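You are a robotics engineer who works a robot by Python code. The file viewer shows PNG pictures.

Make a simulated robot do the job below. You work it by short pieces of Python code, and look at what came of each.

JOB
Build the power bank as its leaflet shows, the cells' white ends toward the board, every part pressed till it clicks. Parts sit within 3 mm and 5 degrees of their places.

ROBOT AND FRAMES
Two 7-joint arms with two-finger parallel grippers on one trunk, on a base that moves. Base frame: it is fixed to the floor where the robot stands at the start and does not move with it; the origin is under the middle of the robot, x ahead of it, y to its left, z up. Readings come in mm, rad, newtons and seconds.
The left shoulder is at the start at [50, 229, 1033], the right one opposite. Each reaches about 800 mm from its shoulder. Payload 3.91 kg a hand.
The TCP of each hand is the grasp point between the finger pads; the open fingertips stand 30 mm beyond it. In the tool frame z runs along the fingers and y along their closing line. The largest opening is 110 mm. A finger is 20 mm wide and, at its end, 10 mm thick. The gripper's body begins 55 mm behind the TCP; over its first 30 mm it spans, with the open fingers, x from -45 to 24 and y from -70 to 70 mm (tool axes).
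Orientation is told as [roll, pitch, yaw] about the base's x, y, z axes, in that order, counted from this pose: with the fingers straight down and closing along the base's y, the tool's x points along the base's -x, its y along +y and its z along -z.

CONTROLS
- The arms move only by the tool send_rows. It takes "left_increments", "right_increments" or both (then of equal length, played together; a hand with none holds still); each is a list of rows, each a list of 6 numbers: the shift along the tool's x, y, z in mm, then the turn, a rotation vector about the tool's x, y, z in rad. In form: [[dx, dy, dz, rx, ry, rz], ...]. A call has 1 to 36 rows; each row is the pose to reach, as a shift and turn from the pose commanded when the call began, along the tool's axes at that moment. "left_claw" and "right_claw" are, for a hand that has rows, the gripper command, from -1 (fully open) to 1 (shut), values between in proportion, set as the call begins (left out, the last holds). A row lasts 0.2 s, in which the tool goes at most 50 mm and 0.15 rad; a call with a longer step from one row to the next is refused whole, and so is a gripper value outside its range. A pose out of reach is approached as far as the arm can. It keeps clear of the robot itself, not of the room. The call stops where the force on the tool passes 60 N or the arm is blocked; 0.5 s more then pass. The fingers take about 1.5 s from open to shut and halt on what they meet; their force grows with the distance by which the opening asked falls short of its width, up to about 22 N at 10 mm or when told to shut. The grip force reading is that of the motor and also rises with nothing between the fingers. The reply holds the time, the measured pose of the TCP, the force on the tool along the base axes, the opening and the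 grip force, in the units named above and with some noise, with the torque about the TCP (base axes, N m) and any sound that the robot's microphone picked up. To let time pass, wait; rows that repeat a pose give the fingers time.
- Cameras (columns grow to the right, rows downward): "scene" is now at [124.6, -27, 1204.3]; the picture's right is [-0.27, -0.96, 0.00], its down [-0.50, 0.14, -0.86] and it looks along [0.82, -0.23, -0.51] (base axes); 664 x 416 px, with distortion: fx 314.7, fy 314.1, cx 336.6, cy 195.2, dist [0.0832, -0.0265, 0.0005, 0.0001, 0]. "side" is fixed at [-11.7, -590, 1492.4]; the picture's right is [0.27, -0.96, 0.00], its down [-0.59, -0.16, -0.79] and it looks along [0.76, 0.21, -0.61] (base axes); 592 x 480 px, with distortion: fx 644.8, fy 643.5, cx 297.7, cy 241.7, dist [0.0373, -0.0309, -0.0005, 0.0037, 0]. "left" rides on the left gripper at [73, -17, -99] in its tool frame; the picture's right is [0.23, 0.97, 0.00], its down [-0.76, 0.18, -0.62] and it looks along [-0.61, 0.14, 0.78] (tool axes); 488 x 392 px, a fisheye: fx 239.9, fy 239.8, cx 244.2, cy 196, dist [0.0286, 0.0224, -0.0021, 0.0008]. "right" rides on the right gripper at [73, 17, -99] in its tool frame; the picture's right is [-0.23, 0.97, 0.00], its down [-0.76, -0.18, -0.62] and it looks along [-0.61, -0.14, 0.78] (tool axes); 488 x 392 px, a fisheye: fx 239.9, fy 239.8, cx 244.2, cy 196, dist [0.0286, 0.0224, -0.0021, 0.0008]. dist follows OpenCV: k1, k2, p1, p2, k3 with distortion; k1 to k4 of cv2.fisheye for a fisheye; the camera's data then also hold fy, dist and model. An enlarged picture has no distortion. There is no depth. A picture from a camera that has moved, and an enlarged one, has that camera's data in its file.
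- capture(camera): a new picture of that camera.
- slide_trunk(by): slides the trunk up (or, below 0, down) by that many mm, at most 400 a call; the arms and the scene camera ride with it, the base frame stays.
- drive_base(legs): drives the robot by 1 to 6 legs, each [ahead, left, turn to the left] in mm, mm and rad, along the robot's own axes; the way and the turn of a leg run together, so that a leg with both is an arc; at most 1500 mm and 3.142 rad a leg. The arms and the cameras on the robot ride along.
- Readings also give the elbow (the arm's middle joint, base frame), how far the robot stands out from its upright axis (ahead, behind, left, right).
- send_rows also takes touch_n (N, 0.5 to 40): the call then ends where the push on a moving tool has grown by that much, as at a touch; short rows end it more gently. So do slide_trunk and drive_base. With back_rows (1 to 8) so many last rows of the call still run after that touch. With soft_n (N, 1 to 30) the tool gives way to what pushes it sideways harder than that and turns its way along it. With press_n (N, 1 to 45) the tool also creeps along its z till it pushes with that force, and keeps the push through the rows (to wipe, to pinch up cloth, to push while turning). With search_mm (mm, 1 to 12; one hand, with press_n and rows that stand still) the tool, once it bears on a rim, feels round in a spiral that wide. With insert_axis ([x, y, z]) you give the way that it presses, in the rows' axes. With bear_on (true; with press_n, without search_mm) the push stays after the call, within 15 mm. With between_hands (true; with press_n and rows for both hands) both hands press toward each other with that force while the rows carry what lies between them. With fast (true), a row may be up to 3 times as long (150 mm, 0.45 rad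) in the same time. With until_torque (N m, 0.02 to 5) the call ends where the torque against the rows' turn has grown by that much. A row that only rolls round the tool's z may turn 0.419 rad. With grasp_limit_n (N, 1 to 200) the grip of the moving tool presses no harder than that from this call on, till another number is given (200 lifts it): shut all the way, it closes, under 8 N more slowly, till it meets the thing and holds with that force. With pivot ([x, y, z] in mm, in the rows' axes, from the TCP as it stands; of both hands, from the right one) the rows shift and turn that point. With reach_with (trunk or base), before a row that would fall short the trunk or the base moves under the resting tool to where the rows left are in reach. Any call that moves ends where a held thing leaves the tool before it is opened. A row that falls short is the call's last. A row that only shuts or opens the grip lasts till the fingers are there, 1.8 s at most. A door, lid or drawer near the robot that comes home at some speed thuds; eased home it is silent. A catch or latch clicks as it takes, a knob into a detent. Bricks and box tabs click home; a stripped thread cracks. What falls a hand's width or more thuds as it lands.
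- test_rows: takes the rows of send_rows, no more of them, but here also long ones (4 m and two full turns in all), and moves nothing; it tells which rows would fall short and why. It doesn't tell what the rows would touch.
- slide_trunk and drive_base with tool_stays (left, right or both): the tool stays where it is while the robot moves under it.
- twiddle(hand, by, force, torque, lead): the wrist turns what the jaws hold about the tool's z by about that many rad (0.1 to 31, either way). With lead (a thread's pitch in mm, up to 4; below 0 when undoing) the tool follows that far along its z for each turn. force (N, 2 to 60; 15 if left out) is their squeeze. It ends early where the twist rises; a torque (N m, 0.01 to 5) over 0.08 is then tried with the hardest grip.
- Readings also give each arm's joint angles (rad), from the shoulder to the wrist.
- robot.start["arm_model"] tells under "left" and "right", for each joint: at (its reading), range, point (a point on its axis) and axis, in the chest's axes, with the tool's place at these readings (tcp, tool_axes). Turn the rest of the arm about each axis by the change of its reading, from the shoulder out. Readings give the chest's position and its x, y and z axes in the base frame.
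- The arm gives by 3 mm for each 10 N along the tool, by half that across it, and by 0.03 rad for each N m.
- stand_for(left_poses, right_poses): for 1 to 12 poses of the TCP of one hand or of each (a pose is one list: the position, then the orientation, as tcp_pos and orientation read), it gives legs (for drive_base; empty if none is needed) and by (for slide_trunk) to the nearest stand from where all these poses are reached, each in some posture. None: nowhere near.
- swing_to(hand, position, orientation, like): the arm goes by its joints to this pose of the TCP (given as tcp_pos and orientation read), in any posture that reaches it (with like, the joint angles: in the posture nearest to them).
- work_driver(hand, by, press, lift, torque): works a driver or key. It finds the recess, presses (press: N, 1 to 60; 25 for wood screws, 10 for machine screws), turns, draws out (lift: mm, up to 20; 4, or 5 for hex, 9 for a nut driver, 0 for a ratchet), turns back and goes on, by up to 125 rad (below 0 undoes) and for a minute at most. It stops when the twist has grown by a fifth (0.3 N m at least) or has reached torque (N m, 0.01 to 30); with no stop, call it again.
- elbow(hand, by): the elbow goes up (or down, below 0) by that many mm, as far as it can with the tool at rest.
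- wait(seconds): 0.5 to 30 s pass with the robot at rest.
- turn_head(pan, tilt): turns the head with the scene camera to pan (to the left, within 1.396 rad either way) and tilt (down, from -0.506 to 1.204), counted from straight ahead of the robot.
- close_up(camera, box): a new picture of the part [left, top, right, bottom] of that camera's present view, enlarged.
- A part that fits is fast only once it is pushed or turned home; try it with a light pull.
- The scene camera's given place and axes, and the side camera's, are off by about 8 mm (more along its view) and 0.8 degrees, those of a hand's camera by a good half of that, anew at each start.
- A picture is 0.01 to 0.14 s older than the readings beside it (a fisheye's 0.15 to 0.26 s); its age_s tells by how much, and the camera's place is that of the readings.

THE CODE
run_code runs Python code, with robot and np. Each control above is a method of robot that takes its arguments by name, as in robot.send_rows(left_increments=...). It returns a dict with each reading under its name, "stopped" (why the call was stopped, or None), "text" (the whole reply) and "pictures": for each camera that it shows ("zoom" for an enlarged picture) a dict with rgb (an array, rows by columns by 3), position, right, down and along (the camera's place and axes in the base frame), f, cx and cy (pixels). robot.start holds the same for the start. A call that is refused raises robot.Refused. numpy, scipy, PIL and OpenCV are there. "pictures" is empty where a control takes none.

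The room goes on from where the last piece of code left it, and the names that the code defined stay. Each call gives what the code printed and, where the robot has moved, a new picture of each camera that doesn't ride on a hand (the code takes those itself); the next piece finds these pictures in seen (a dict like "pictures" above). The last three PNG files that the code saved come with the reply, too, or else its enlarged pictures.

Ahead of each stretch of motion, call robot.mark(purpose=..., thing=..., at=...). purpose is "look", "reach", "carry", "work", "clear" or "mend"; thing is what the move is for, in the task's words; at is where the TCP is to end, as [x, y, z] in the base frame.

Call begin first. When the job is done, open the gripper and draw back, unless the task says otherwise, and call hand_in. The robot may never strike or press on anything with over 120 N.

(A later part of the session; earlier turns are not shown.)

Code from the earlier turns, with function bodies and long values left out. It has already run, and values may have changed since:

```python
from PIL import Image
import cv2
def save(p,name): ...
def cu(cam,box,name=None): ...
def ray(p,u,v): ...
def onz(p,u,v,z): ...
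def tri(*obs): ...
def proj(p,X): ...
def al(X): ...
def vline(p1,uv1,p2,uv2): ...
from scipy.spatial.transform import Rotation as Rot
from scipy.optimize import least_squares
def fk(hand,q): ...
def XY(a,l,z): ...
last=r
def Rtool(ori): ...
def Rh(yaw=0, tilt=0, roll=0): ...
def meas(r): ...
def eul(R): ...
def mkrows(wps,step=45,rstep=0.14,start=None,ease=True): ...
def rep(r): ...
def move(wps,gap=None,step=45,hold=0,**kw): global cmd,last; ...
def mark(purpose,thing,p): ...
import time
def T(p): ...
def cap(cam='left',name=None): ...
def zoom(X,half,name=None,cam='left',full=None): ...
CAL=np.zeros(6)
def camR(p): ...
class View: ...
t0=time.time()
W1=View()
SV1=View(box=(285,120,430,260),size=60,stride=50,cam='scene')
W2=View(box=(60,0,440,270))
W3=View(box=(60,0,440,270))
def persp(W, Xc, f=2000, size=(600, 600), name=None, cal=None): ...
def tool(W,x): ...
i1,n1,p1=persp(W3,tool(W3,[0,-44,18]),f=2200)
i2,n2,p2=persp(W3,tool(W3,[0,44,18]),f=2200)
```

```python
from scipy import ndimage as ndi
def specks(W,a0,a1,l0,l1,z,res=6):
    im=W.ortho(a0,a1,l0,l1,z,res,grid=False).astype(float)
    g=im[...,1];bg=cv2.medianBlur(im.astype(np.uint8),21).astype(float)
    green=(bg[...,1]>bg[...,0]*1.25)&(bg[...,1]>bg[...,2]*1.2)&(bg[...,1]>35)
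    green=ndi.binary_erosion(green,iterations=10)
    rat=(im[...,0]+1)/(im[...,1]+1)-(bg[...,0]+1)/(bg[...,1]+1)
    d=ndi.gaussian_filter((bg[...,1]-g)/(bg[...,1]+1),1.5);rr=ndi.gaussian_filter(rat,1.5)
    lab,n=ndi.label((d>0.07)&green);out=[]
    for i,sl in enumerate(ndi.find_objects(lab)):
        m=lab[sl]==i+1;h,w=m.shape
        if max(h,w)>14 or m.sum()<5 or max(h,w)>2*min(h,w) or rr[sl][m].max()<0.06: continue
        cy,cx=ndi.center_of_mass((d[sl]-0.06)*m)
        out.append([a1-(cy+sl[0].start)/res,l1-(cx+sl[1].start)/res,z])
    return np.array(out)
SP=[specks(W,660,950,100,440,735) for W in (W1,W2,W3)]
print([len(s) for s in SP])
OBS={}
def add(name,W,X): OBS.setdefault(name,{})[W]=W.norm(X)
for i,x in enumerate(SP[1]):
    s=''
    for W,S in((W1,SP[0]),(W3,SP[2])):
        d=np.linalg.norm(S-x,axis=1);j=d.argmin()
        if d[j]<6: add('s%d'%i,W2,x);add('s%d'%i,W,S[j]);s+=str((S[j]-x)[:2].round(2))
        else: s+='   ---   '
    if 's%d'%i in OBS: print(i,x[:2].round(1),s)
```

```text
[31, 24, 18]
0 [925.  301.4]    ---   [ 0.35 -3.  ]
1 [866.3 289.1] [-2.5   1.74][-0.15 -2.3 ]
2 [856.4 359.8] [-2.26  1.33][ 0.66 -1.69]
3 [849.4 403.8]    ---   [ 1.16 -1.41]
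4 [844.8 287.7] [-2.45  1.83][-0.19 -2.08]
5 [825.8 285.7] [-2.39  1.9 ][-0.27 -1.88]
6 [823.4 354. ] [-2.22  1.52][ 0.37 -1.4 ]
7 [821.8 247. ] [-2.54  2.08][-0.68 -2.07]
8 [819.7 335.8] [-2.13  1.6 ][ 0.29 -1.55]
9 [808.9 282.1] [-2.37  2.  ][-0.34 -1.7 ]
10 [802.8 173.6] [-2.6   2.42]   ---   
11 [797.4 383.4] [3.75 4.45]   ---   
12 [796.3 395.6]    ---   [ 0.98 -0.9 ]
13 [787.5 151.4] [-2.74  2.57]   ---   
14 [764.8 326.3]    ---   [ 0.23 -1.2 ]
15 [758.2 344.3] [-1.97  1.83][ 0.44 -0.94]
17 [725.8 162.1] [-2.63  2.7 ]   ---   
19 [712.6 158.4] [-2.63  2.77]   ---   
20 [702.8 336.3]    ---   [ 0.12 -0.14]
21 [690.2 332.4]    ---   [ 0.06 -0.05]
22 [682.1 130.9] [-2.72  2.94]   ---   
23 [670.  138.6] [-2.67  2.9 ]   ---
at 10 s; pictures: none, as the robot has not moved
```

```python
del OBS['s11']
FO=[(-1,1,88.1,n1(389.,105.)),(1,1,88.1,n2(333.,102.)),(1,-1,88.1,n2(234.,310.))]
# nominal camera in tool frame
r_=np.array([0.23,0.97,0]);al_=np.array([-0.61,0.14,0.78])
Rc_nom=Rot.from_matrix([W.tcp[1].T@W.R0 for W in (W1,W2,W3)]).mean().as_matrix();tc_nom=np.array([73.4,-17.1,-98.6])
print(Rc_nom)
def solve(views,mode,sp=0.5,sr=0.002,verbose=True):
    def poses(x):
        Rc=Rc_nom@Rot.from_rotvec(x[3:6]).as_matrix();tc=tc_nom+Rc_nom@x[:3];out={}
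        for i,W in enumerate(views):
            e=x[10+6*i:16+6*i]
            if mode=='tcp': o,R=W.tcp[0]+W.tcp[1]@tc,W.tcp[1]@Rc
            else: o,R=W.o0+W.R0@x[:3],W.R0@Rot.from_rotvec(x[3:6]).as_matrix()
            out[W]=(o+e[:3],Rot.from_rotvec(e[3:]).as_matrix()@R)
        return out,tc,Rc
    def res(x,parts=False):
        ps,tc,Rc=poses(x);a=[];b=[]
        for k,ob in OBS.items():
            pts=[]
            for W,n in ob.items():
                if W not in ps: continue
                o,R=ps[W];d=R@np.r_[n,1];pts.append((o+d*(x[6]-o[2])/d[2])[:2])
            if len(pts)>1: a+=list(((np.array(pts)-np.mean(pts,0))/0.05).ravel())
        for sy,sx,g,n in FO:
            c=Rc.T@(np.array([sx*(9.5+x[7]),sy*(g/2+0.3+x[8]),30+x[9]])-tc);b+=list((c[:2]/c[2]-n)*140/0.15)
        pr=list(x[:6]/[3,3,5,.007,.007,.007])+[x[7]/.5,x[8]/.3,x[9]/.4]+list((x[10:].reshape(-1,6)/([sp]*3+[sr]*3)).ravel())
        if parts: return a,b,pr
        return np.array(a+b+pr)
    x0=np.zeros(10+6*len(views));x0[6]=735
    s=least_squares(res,x0,x_scale=[1,1,1,.005,.005,.005,1,1,1,1]+[1,1,1,.005,.005,.005]*len(views))
    sd=np.sqrt(np.diag(np.linalg.inv(s.jac.T@s.jac)))
    if verbose:
        print(mode,'cost',[round(float(np.sum(np.square(k))),1) for k in res(s.x,True)],'cal',s.x[:3],s.x[3:6]*1000,'z',s.x[6:10]);print(' sd',sd[:3],sd[3:6]*1000,sd[6]);print(s.x[10:].reshape(-1,6)*[1,1,1,1000,1000,1000])
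    return s.x,poses(s.x)
xa,pa=solve([W1,W2,W3],'tcp');xb,pb=solve([W1,W2,W3],'cam')
```

```text
[[ 0.228 -0.762 -0.607]
 [ 0.974  0.178  0.142]
 [ 0.    -0.623  0.782]]
tcp cost [50.0, 0.9, 42.5] cal [-3.56  -0.74  -3.831] [-1.508  0.561 10.593] z [741.835   0.222  -0.256   0.023]
 sd [0.344 0.397 1.081] [1.635 2.159 1.921] 1.3413934892518369
[[ 1.132 -1.094 -0.886 -1.116  0.558 -1.978]
 [-1.225  0.12   0.301  1.072 -0.497 -4.69 ]
 [ 0.093  0.974  0.585  1.034  1.197  4.335]]
cam cost [48.0, 2.3, 55.7] cal [-3.035 -0.806 -3.589] [-1.654 -2.754 11.347] z [740.959   0.239  -0.353   0.019]
 sd [0.343 0.396 1.081] [1.634 2.157 1.92 ] 1.3433379894208706
[[ 1.901 -0.92   0.172  0.93  -1.233 -2.233]
 [-1.31  -0.211  0.021  0.834  0.566 -6.044]
 [-0.591  1.131 -0.193 -0.701  1.777  4.84 ]]
at 10 s; pictures: none, as the robot has not moved
```

```python
def vpose(s,cal=None):
    if hasattr(s,'P'): return s.P
    if s.cam!='left': return s.o0,s.R0
    return s.tcp[0]+s.tcp[1]@TC,s.tcp[1]@RC
View.pose=vpose
ps,TC,RC=pa
for W in ps: W.P=ps[W]
def tcpmap(W):
    o,R=W.pose();Rt=R@RC.T;return o-Rt@TC,Rt
print(TC)
ims=[W.ortho(690,800,185,245,768,10) for W in (W1,W2,W3)]
Image.fromarray(np.hstack(ims[:2])).save('a.png')
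Image.fromarray(ims[2]).save('b.png')
ims=[W.ortho(825,910,288,338,743.4,10) for W in (W1,W2,W3)]
Image.fromarray(np.hstack(ims)).save('c.png')
```

```text
[  75.476  -21.242 -101.136]
at 10 s; pictures: a.png, b.png, c.png
```

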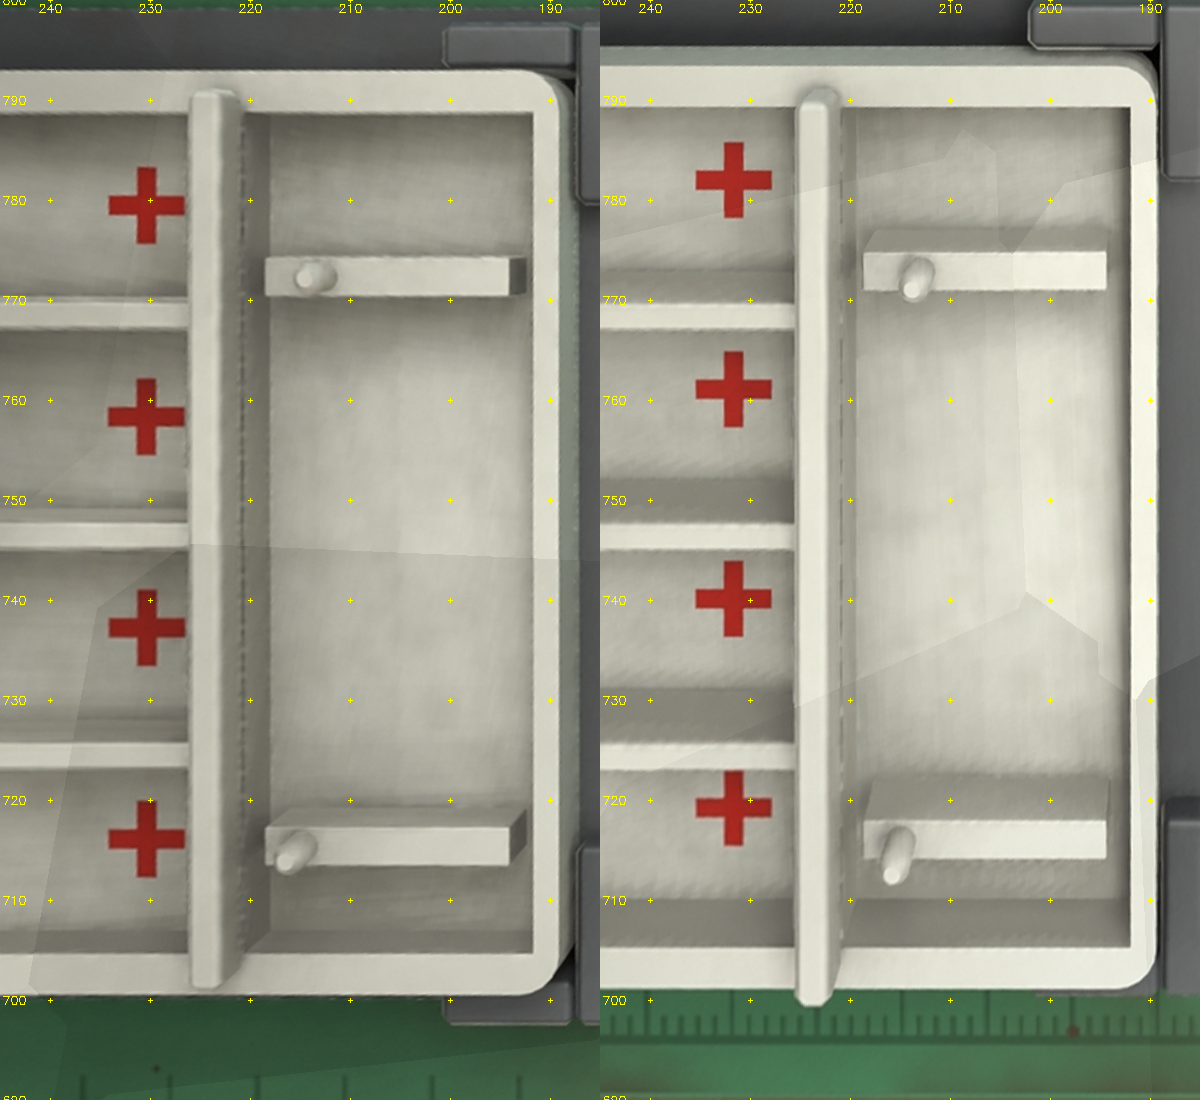

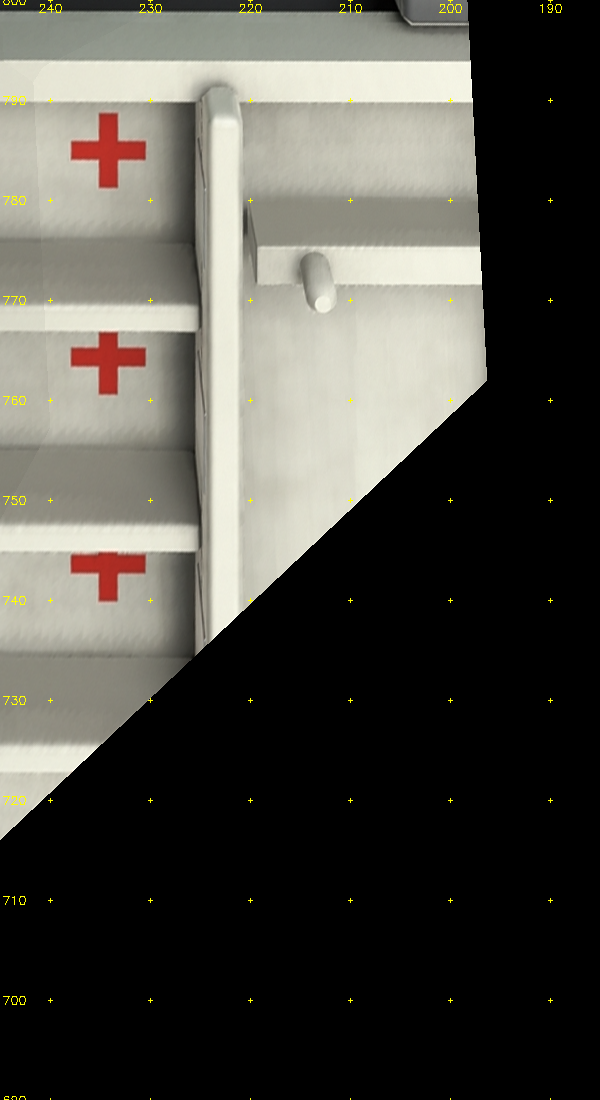

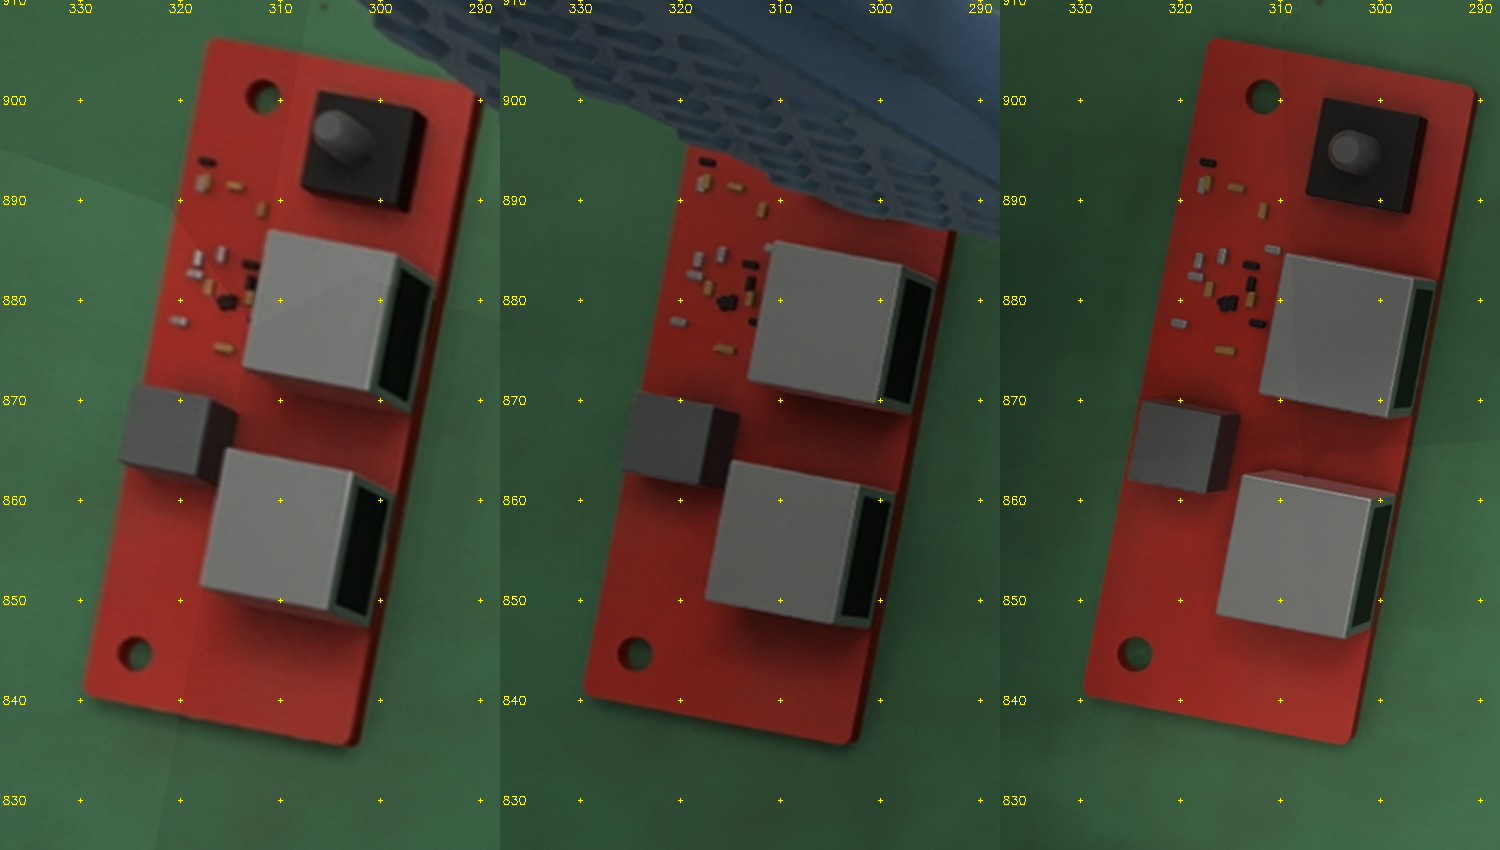

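```python
ZM=xa[6]
def onzW(W,n,z):
    o,d=W.rayn(n);return o+d*(z-o[2])/d[2]
MAP=[]
for W in (W3,W2,W1):
    for x in specks(W,660,950,100,440,ZM):
        if not MAP or np.min(np.linalg.norm(np.array(MAP)-x,axis=1))>1: MAP.append(x)
MAP=np.array(MAP);print(len(MAP))
cmd=tcpmap(W3);print(cmd[0],eul(cmd[1]))
Rb=Rh(-0.185)
mark('reach','board',[871,310.2,772])
r=move([([870.95,310.2,788],Rb,15),([870.95,310.2,777],Rb,8)],gap=78)
r=move([([870.95,310.2,765],Rb,0.6)],touch_n=2.5)
W4=View(box=(60,0,440,270))
Image.fromarray(W4.full['rgb']).resize((976,784),Image.LANCZOS).save('a.png')
def localize(W,tol=3.0,extra=(),verbose=True):
    if hasattr(W,'P'): del W.P
    o0,R0=W.pose();p=W.tcp[0]
    S=specks(W,max(660,p[0]-150),min(950,p[0]+150),max(60,p[1]-160),min(445,p[1]+160),ZM);ob=[]
    if len(S):
        D=MAP[None,:,:2]-S[:,None,:2];dd=np.linalg.norm(D,axis=2);j=dd.argmin(1);ok=dd.min(1)<tol
        if ok.any():
            off=D[np.arange(len(S)),j];med=np.median(off[ok],0);ok&=np.linalg.norm(off-med,axis=1)<1.6
            ob=[(MAP[j[i]],W.norm(S[i])) for i in np.where(ok)[0]]
    ob+=list(extra)
    X=np.array([o[0] for o in ob]);N=np.array([o[1] for o in ob]);Dn=np.c_[N,np.ones(len(N))];Dn/=np.linalg.norm(Dn,axis=1)[:,None]
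    def res(e):
        c=(X-o0-e[:3])@(Rot.from_rotvec(e[3:]).as_matrix()@R0);c/=np.linalg.norm(c,axis=1)[:,None]
        return np.r_[((c-Dn)/0.0005).ravel(),e[:3]/1.5,e[3:]/0.005]
    s=least_squares(res,np.zeros(6),x_scale=[1,1,1,.005,.005,.005],loss='soft_l1');e=s.x
    W.P=(o0+e[:3],Rot.from_rotvec(e[3:]).as_matrix()@R0);pm,Rm=tcpmap(W)
    if verbose: print('loc n',len(X),'rms mrad',round(float(np.sqrt(np.mean(res(e)[:-6]**2)*1.5)*.5),2),'tcp map',pm.round(2),eul(Rm),'map-read',(pm-p).round(2),(eul(Rm)-eul(W.tcp[1]))*1000)
    return pm,Rm
localize(W4,tol=5)
W4.ortho(815,925,270,360,743.4,8,name='b.png');
```

```text
43
[866.038 315.589 802.776] [-0.172  0.006  0.004]
t 11.7 pos [871.3 308.7 778.2] ytr [-0.181  0.008  0.002] F [-0.5  0.8 -0.3] M [ 0.04 -0.   -0.01] gap 77.8 0.1 elb [ 583.  372. 1028.] stop None
   >> left joints allow a turn about the tool's z of: [1.396, -4.363]
t 14.4 pos [871.5 307.5 772.6] ytr [-0.182  0.004  0.   ] F [-0.4  0.7  0.5] M [-0.01 -0.01 -0.02] gap 77.7 0.0 elb [ 583.  372. 1028.] stop stopped in row 11 (left hand): the force on the tool changed by as much as was asked; the commanded pose now lies on the row's line, as far along as the tool got
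   >> left joints allow a turn about the tool's z of: [1.396, -4.363]
   >> stopped in row 11 (left hand): the force on the tool changed by as much as was asked; the commanded pose now lies on the row's line, as far along as the tool got
loc n 11 rms mrad 0.19 tcp map [871.02 310.94 773.22] [-0.179  0.008 -0.001] map-read [-0.51  3.4   0.62] [ 2.596  4.349 -0.988]
at 14 s; pictures: scene, side, a.png, b.png
```

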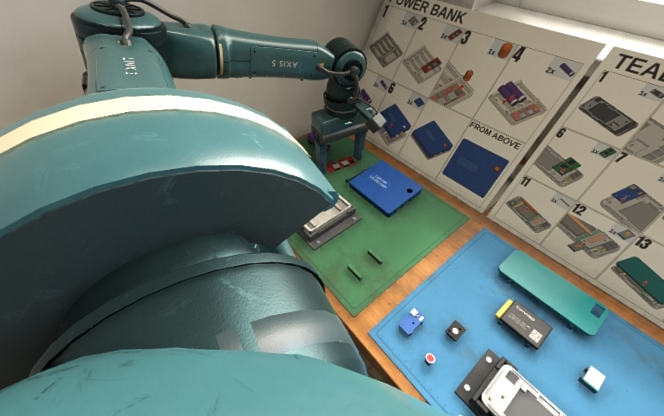

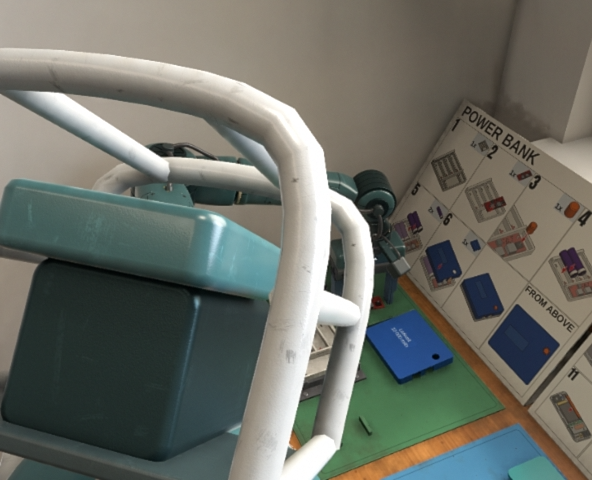

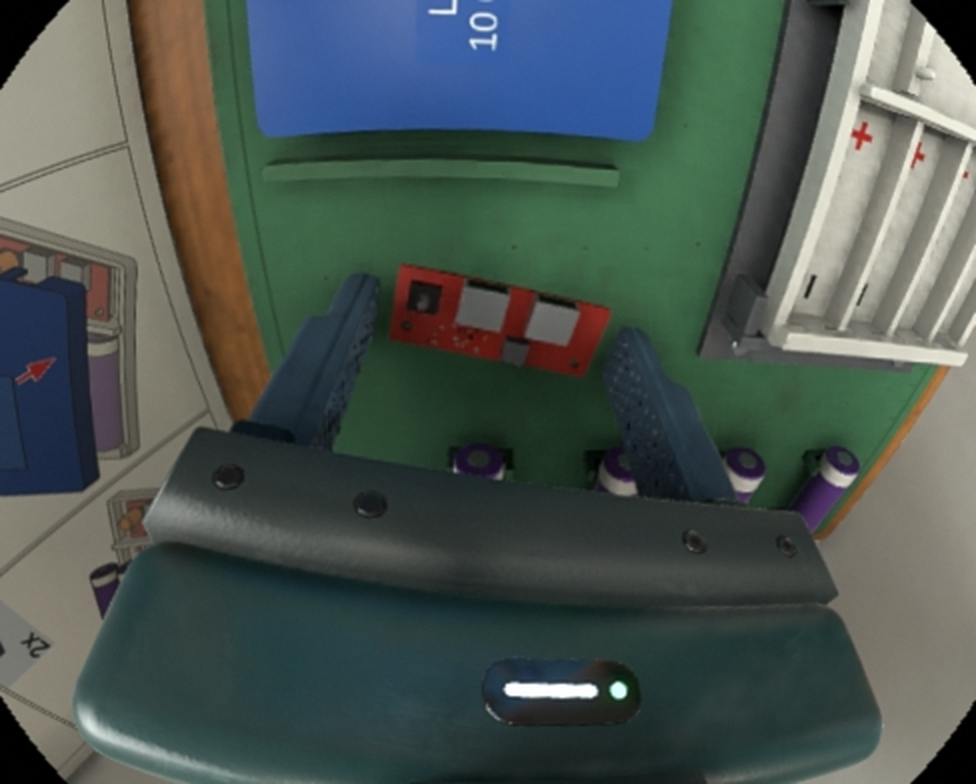

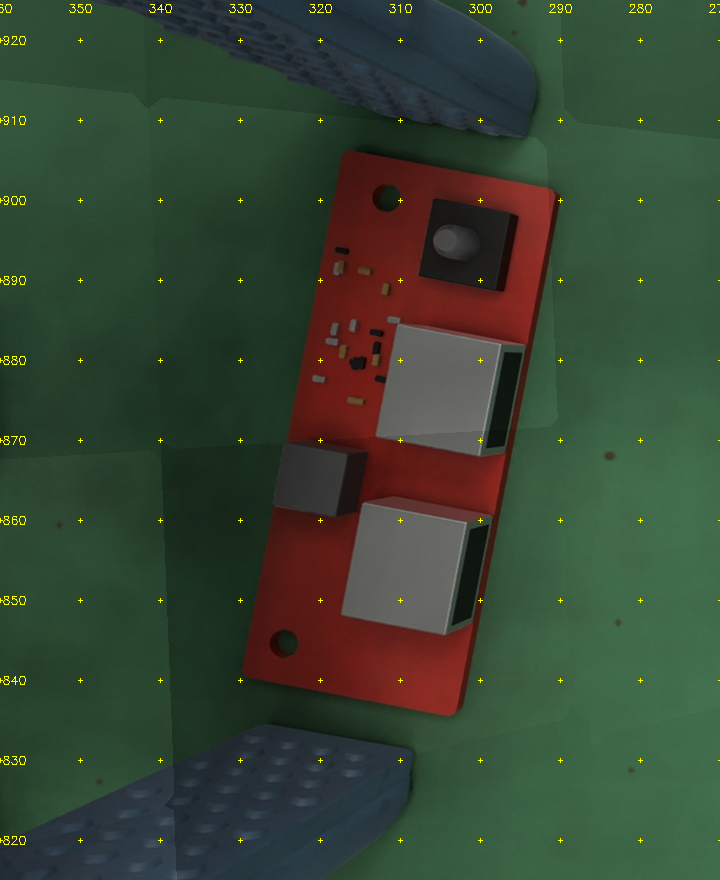

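```python
cmd=tcpmap(W4)
r=move([(cmd[0]+[0,-0.3,-0.7],Rh(-0.184,0.002,0))],hold=2)
```

```text
t 15.1 pos [871.6 310.  773.6] ytr [-0.19  -0.005  0.002] F [ 1.1 -2.   3.2] M [-0.04  0.06  0.06] gap 77.7 0.1 elb [ 583.  372. 1028.] stop None
   >> left_mean force: [-0.97, -1.84, 1.67]
   >> right_mean force: [-0.14, -0.09, 0.15]
   >> left joints allow a turn about the tool's z of: [1.396, -4.363]
at 15 s; pictures: scene, side
```

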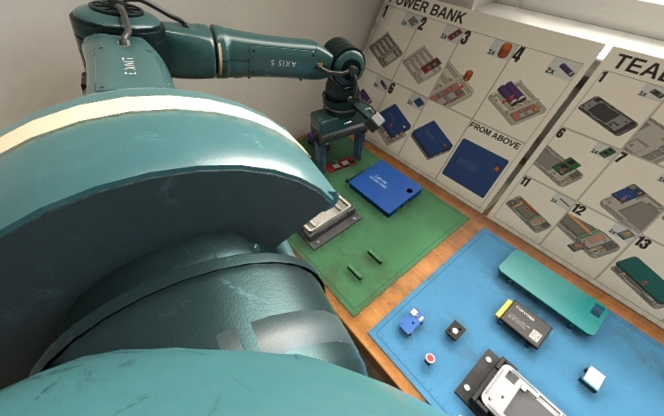

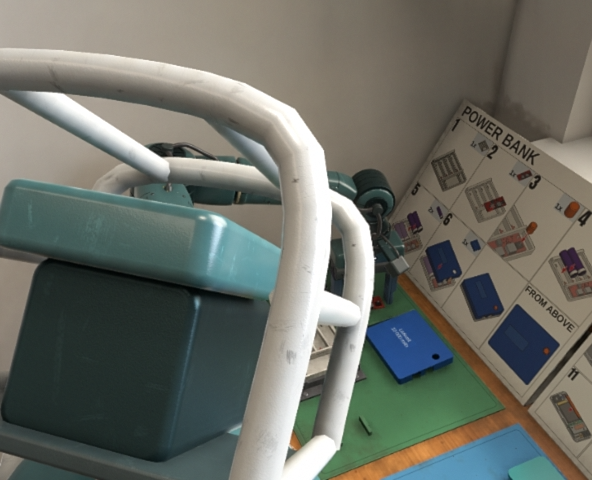

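```python
r=move([(cmd[0]+[0,0,0.15],cmd[1])],gap=0,grasp_limit_n=12,hold=5)
W5=View(box=(120,40,380,230))
localize(W5,tol=5)
W5.ortho(815,925,270,360,743.4,8,name='b.png');
```

```text
t 17.1 pos [871.5 310.3 773.6] ytr [-0.186 -0.006 -0.001] F [ 0.1 -0.6  3.2] M [-0.03  0.04  0.01] gap 67.7 10.6 elb [ 583.  372. 1028.] stop None
   >> left_mean force: [0.06, -0.11, 2.99]
   >> right_mean force: [-0.07, 0.02, 0.14]
   >> left joints allow a turn about the tool's z of: [1.396, -4.363]
loc n 8 rms mrad 0.19 tcp map [870.51 311.57 773.16] [-0.185 -0.004 -0.001] map-read [-0.95  1.27 -0.44] [1.196 1.95  0.289]
at 17 s; pictures: scene, side, b.png
```

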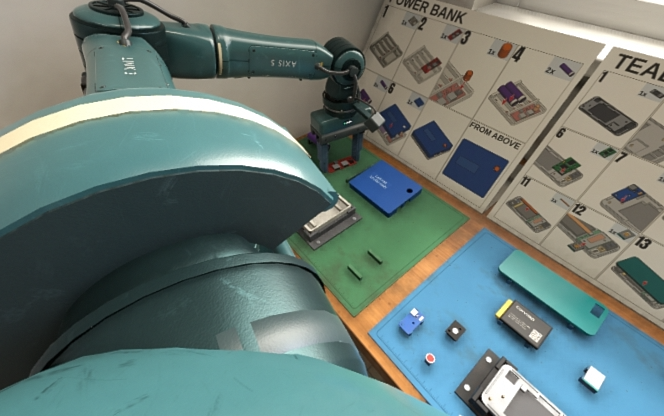

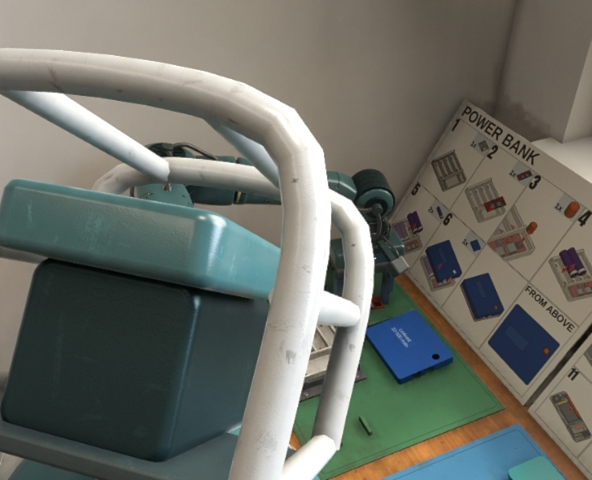

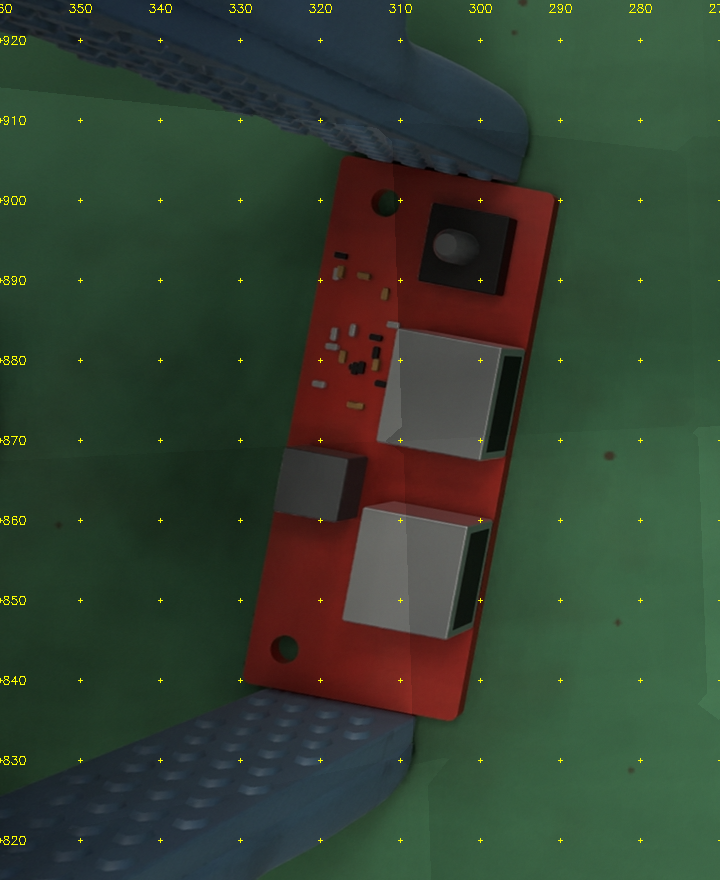

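```python
def triW(*obs):
    A=np.zeros((3,3));b=np.zeros(3);L=[]
    for W,X in obs:
        o,d=W.rayn(W.norm(X));M=np.eye(3)-np.outer(d,d);A+=M;b+=M@o;L.append((o,M))
    X=np.linalg.solve(A,b);return X,[round(float(np.linalg.norm(M@(X-o))),2) for o,M in L]
def px(u,v,a1=800,l1=245,z=768,res=10): return [a1-v/res,l1-u/res,z]
pf,e=triW((W1,px(307,277.5)),(W2,px(312.5,290)),(W3,px(322.5,303.5)));print(pf,e)
pn,e=triW((W1,px(286,863)),(W2,px(292.5,875)));print(pn,e)
p5,R5=tcpmap(W5)
hf=R5.T@(np.array([899.7,311.9,743.4])-p5);hn=R5.T@(np.array([843.9,324.5,743.4])-p5)
dy=np.arctan2(*(pf-pn)[[1,0]])-np.arctan2(311.9-324.5,899.7-843.9)
Rg=Rot.from_euler('z',dy).as_matrix()@R5
pg=np.r_[((pf+pn)/2)[:2],768.3]-Rg@(hf+hn)/2
print(pg,eul(Rg))
cmd=(p5-[0,0,0.8],R5)
mark('carry','board',pg)
r=move([(p5+[0,0,8],R5,8),(p5+[-10,-8,35],R5,20),(p5+[-35,-30,50],Rh(-0.13),25),(pg+[15,13,22],Rg,30),(pg+[0,0,10],Rg,14)],hold=1)
W6=View(box=(60,0,440,270));pm,Rm=localize(W6,tol=5);print('err',pm-cmd[0])
W6.ortho(690,800,165,260,768.3+pm[2]-pg[2],9,name='b.png');
Image.fromarray(W6.full['rgb']).resize((976,784),Image.LANCZOS).save('a.png')
print(pm+Rm@hf,pm+Rm@hn)
```

```text
[772.26  213.221 771.28 ] [0.14, 0.06, 0.13]
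[714.697 215.212 771.125] [0.04, 0.04]
[743.449 207.465 798.062] [ 0.003 -0.004 -0.001]
t 20.1 pos [743.2 206.1 807.9] ytr [ 0.002 -0.005 -0.004] F [-0.3 -0.5 -0.2] M [-0.01  0.01  0.02] gap 67.7 10.5 elb [ 497.  374. 1041.] stop None
   >> left joints allow a turn about the tool's z of: [2.094, -3.84]
loc n 16 rms mrad 0.38 tcp map [744.29 209.35 808.88] [ 0.004 -0.003 -0.006] map-read [1.14 3.25 0.98] [ 1.985  1.674 -2.471]
err [0.845 1.887 0.82 ]
[773.072 215.174 779.289] [715.899 217.077 778.962]
at 20 s; pictures: scene, side, b.png, a.png
```

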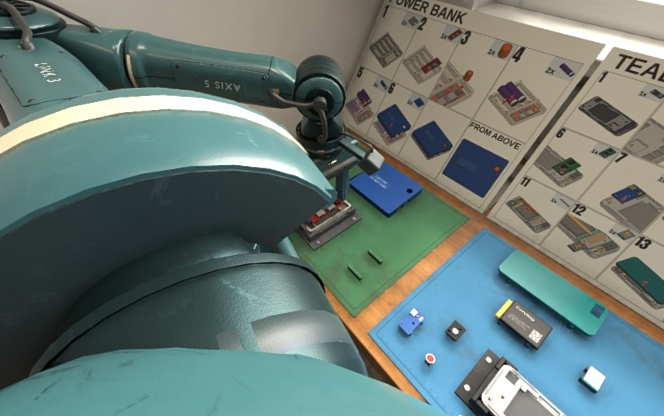

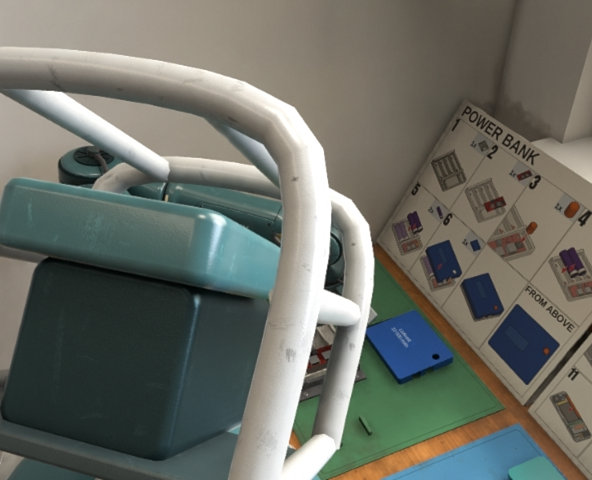

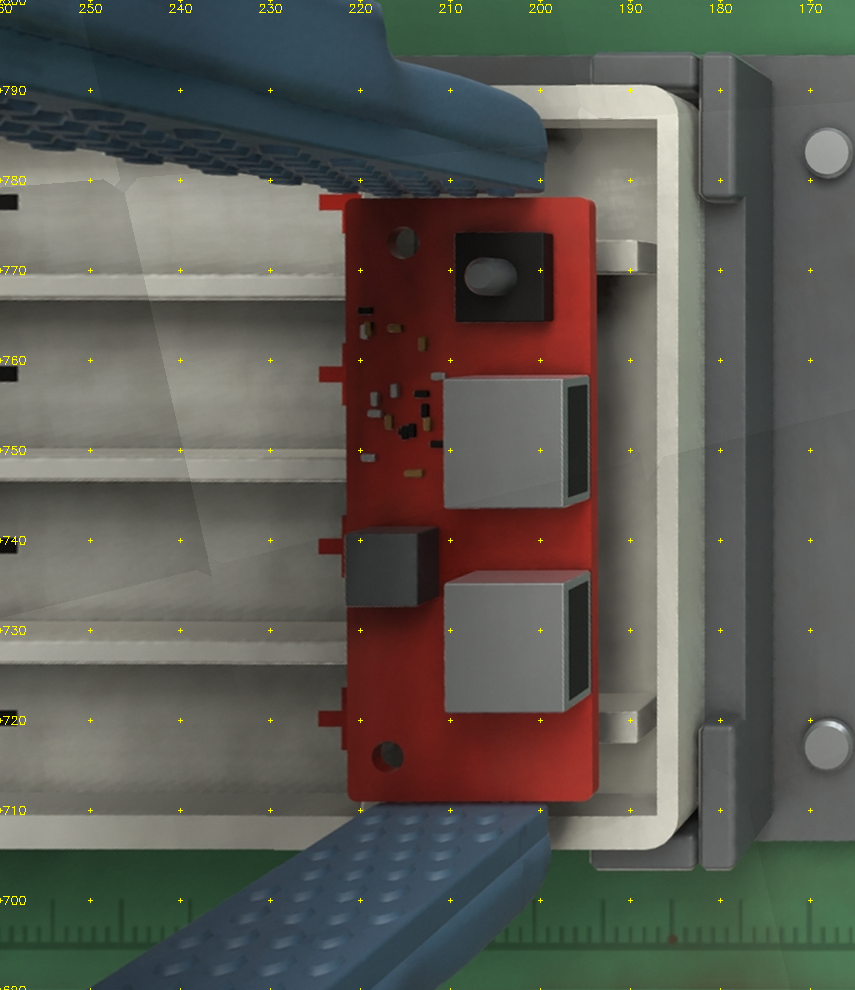

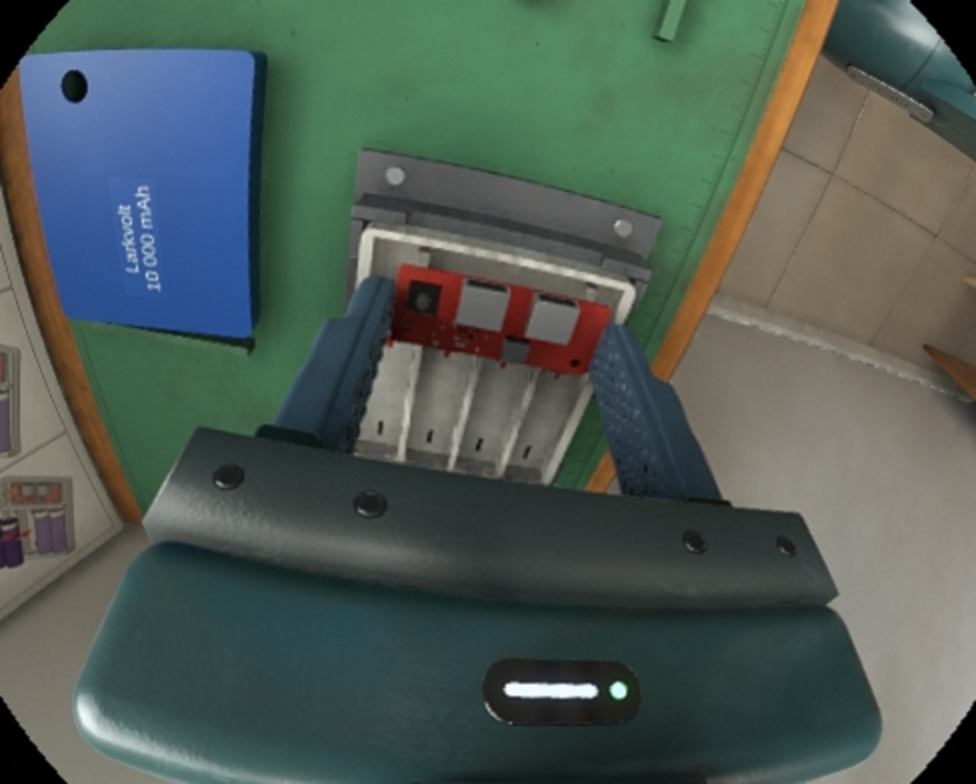

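```python
_mk=mkrows
def mkrows(*a,**k):
    return [[x*1.01 for x in r[:3]]+r[3:] for r in _mk(*a,**k)]
cmd=(pm,Rm)
r=move([(pg+[0,0,5.3],Rg,4)],hold=1)
W7=View(box=(60,0,440,270));pm,Rm=localize(W7,tol=5);print('err',pm-cmd[0])
print(pm+Rm@hf-pf,pm+Rm@hn-pn)
ims=[W.ortho(695,800,180,225,766.7,10) for W in (W1,W2,W7)]
Image.fromarray(np.hstack(ims)).save('a.png')
```

```text
t 20.8 pos [743.8 204.8 802.6] ytr [ 0.002 -0.006  0.007] F [0.1 0.7 0. ] M [ 0.05 -0.02  0.03] gap 67.7 10.7 elb [ 503.  376. 1043.] stop None
   >> left joints allow a turn about the tool's z of: [2.094, -3.84]
loc n 15 rms mrad 0.28 tcp map [745.69 207.78 803.86] [ 0.004 -0.005  0.007] map-read [1.91 2.97 1.26] [ 1.962  1.031 -0.359]
err [2.24 0.32 0.5 ]
[1.817 0.333 2.605] [2.209 0.25  3.179]
at 21 s; pictures: scene, side, a.png
```

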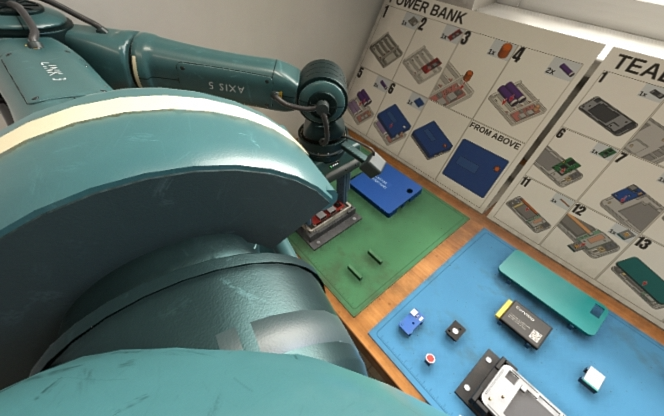

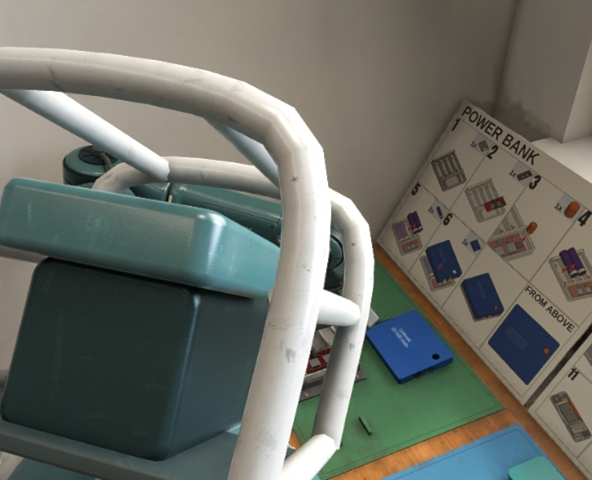

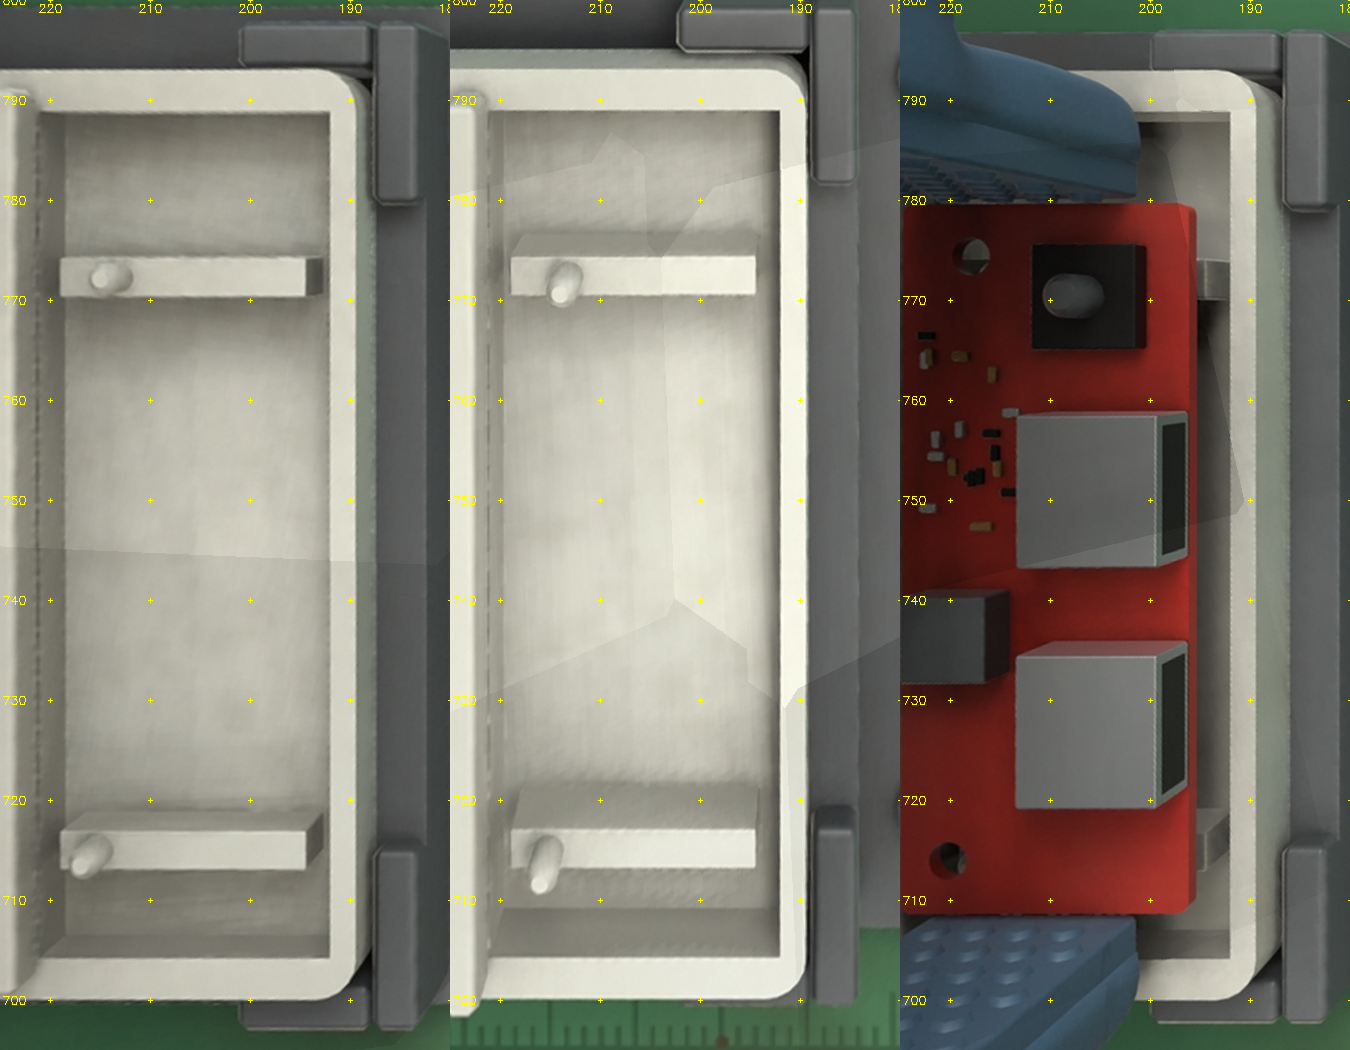

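```python
print(last['left_joint angles'])
e=(pm+Rm@hf-pf+pm+Rm@hn-pn)/2
cmd=(pm,Rm)
r=move([(pm-[e[0]*0.85,e[1],0.5],Rm,4)],hold=1);print(last['left_joint angles'])
W8=View(box=(60,0,440,200));pm,Rm=localize(W8,tol=5);print('err',pm-cmd[0])
print(pm+Rm@hf-pf,pm+Rm@hn-pn)
```

```text
[1.422, 1.901, -1.606, 2.375, -1.655, 1.417, -0.897]
t 21.3 pos [741.5 205.  802.6] ytr [ 0.    -0.008  0.009] F [ 0.1 -0.2  1. ] M [-0.03 -0.   -0.01] gap 67.7 10.9 elb [ 501.  374. 1042.] stop None
   >> left joints allow a turn about the tool's z of: [2.094, -3.84]
[1.419, 1.906, -1.607, 2.382, -1.658, 1.414, -0.895]
loc n 15 rms mrad 0.2 tcp map [743.98 207.   803.58] [ 0.004 -0.005  0.006] map-read [2.49 1.99 0.98] [ 3.604  2.992 -2.646]
err [ 0.    -0.492  0.221]
[ 0.117 -0.462  2.334] [ 0.509 -0.525  2.891]
at 21 s; pictures: scene, side, 254_zoom.png, 255_zoom.png, 256_zoom.png
```

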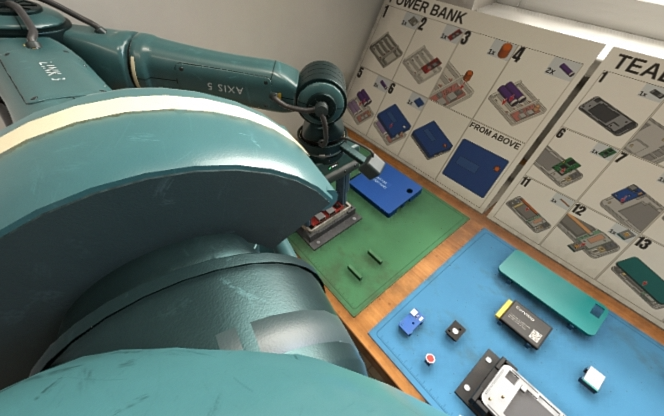

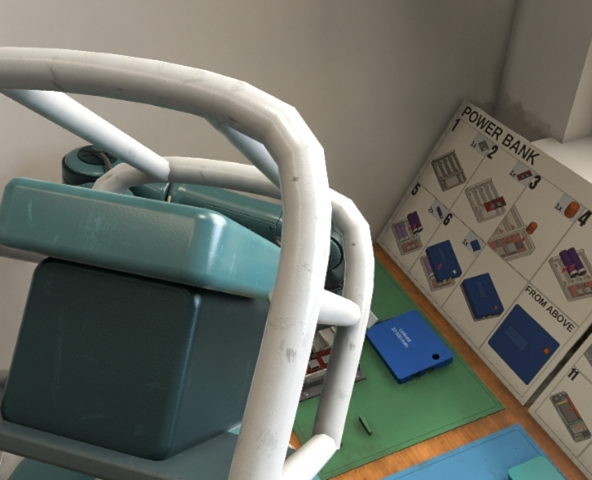

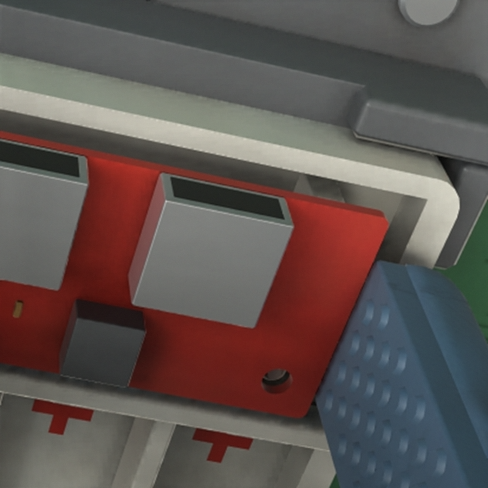

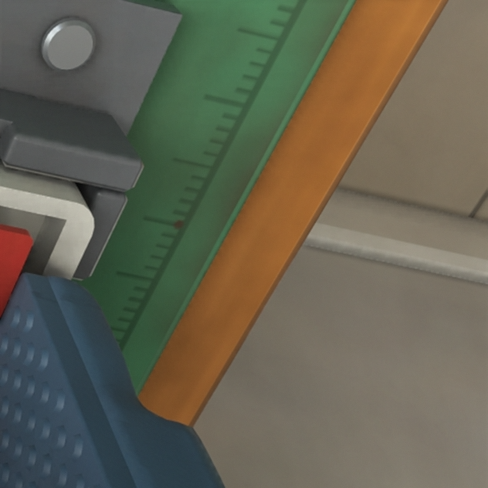

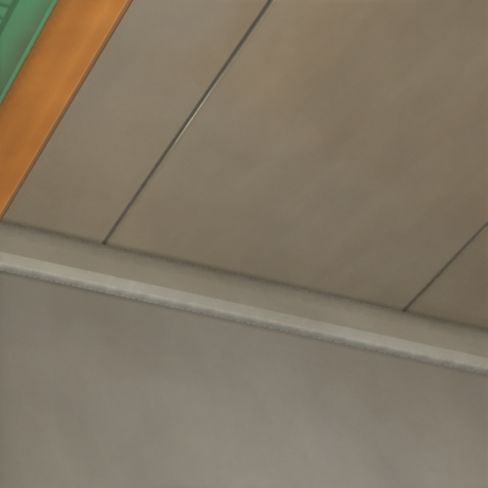

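```python
cmd=(pm,Rm)
r=move([(pm+[-0.3,0.3,-1.0],Rm,1.2),(pm+[-0.3,0.35,-8],Rm,0.8)],touch_n=4)
W9=View(box=(60,0,440,200));pm,Rm=localize(W9,tol=5)
print(pm+Rm@hf-pf,pm+Rm@hn-pn)
W9.ortho(695,795,175,240,(pm+Rm@hf)[2],10,name='a.png');
```

```text
t 23.4 pos [741.5 203.1 797.6] ytr [-0.001 -0.006  0.006] F [ 1.3  0.8 -0.5] M [ 0.02 -0.1  -0.01] gap 67.7 10.9 elb [ 505.  378. 1042.] stop stopped in row 8 (left hand): the force on the tool changed by as much as was asked; the commanded pose now lies on the row's line, as far along as the tool got
   >> left joints allow a turn about the tool's z of: [2.094, -3.84]
   >> heard: snap
   >> stopped in row 8 (left hand): the force on the tool changed by as much as was asked; the commanded pose now lies on the row's line, as far along as the tool got
loc n 7 rms mrad 0.19 tcp map [743.47 207.15 798.07] [ 0.003 -0.006  0.006] map-read [2.   4.06 0.47] [4.068 0.374 0.242]
[-0.384 -0.346 -3.176] [ 0.009 -0.379 -2.626]
at 23 s; pictures: scene, side, a.png
```

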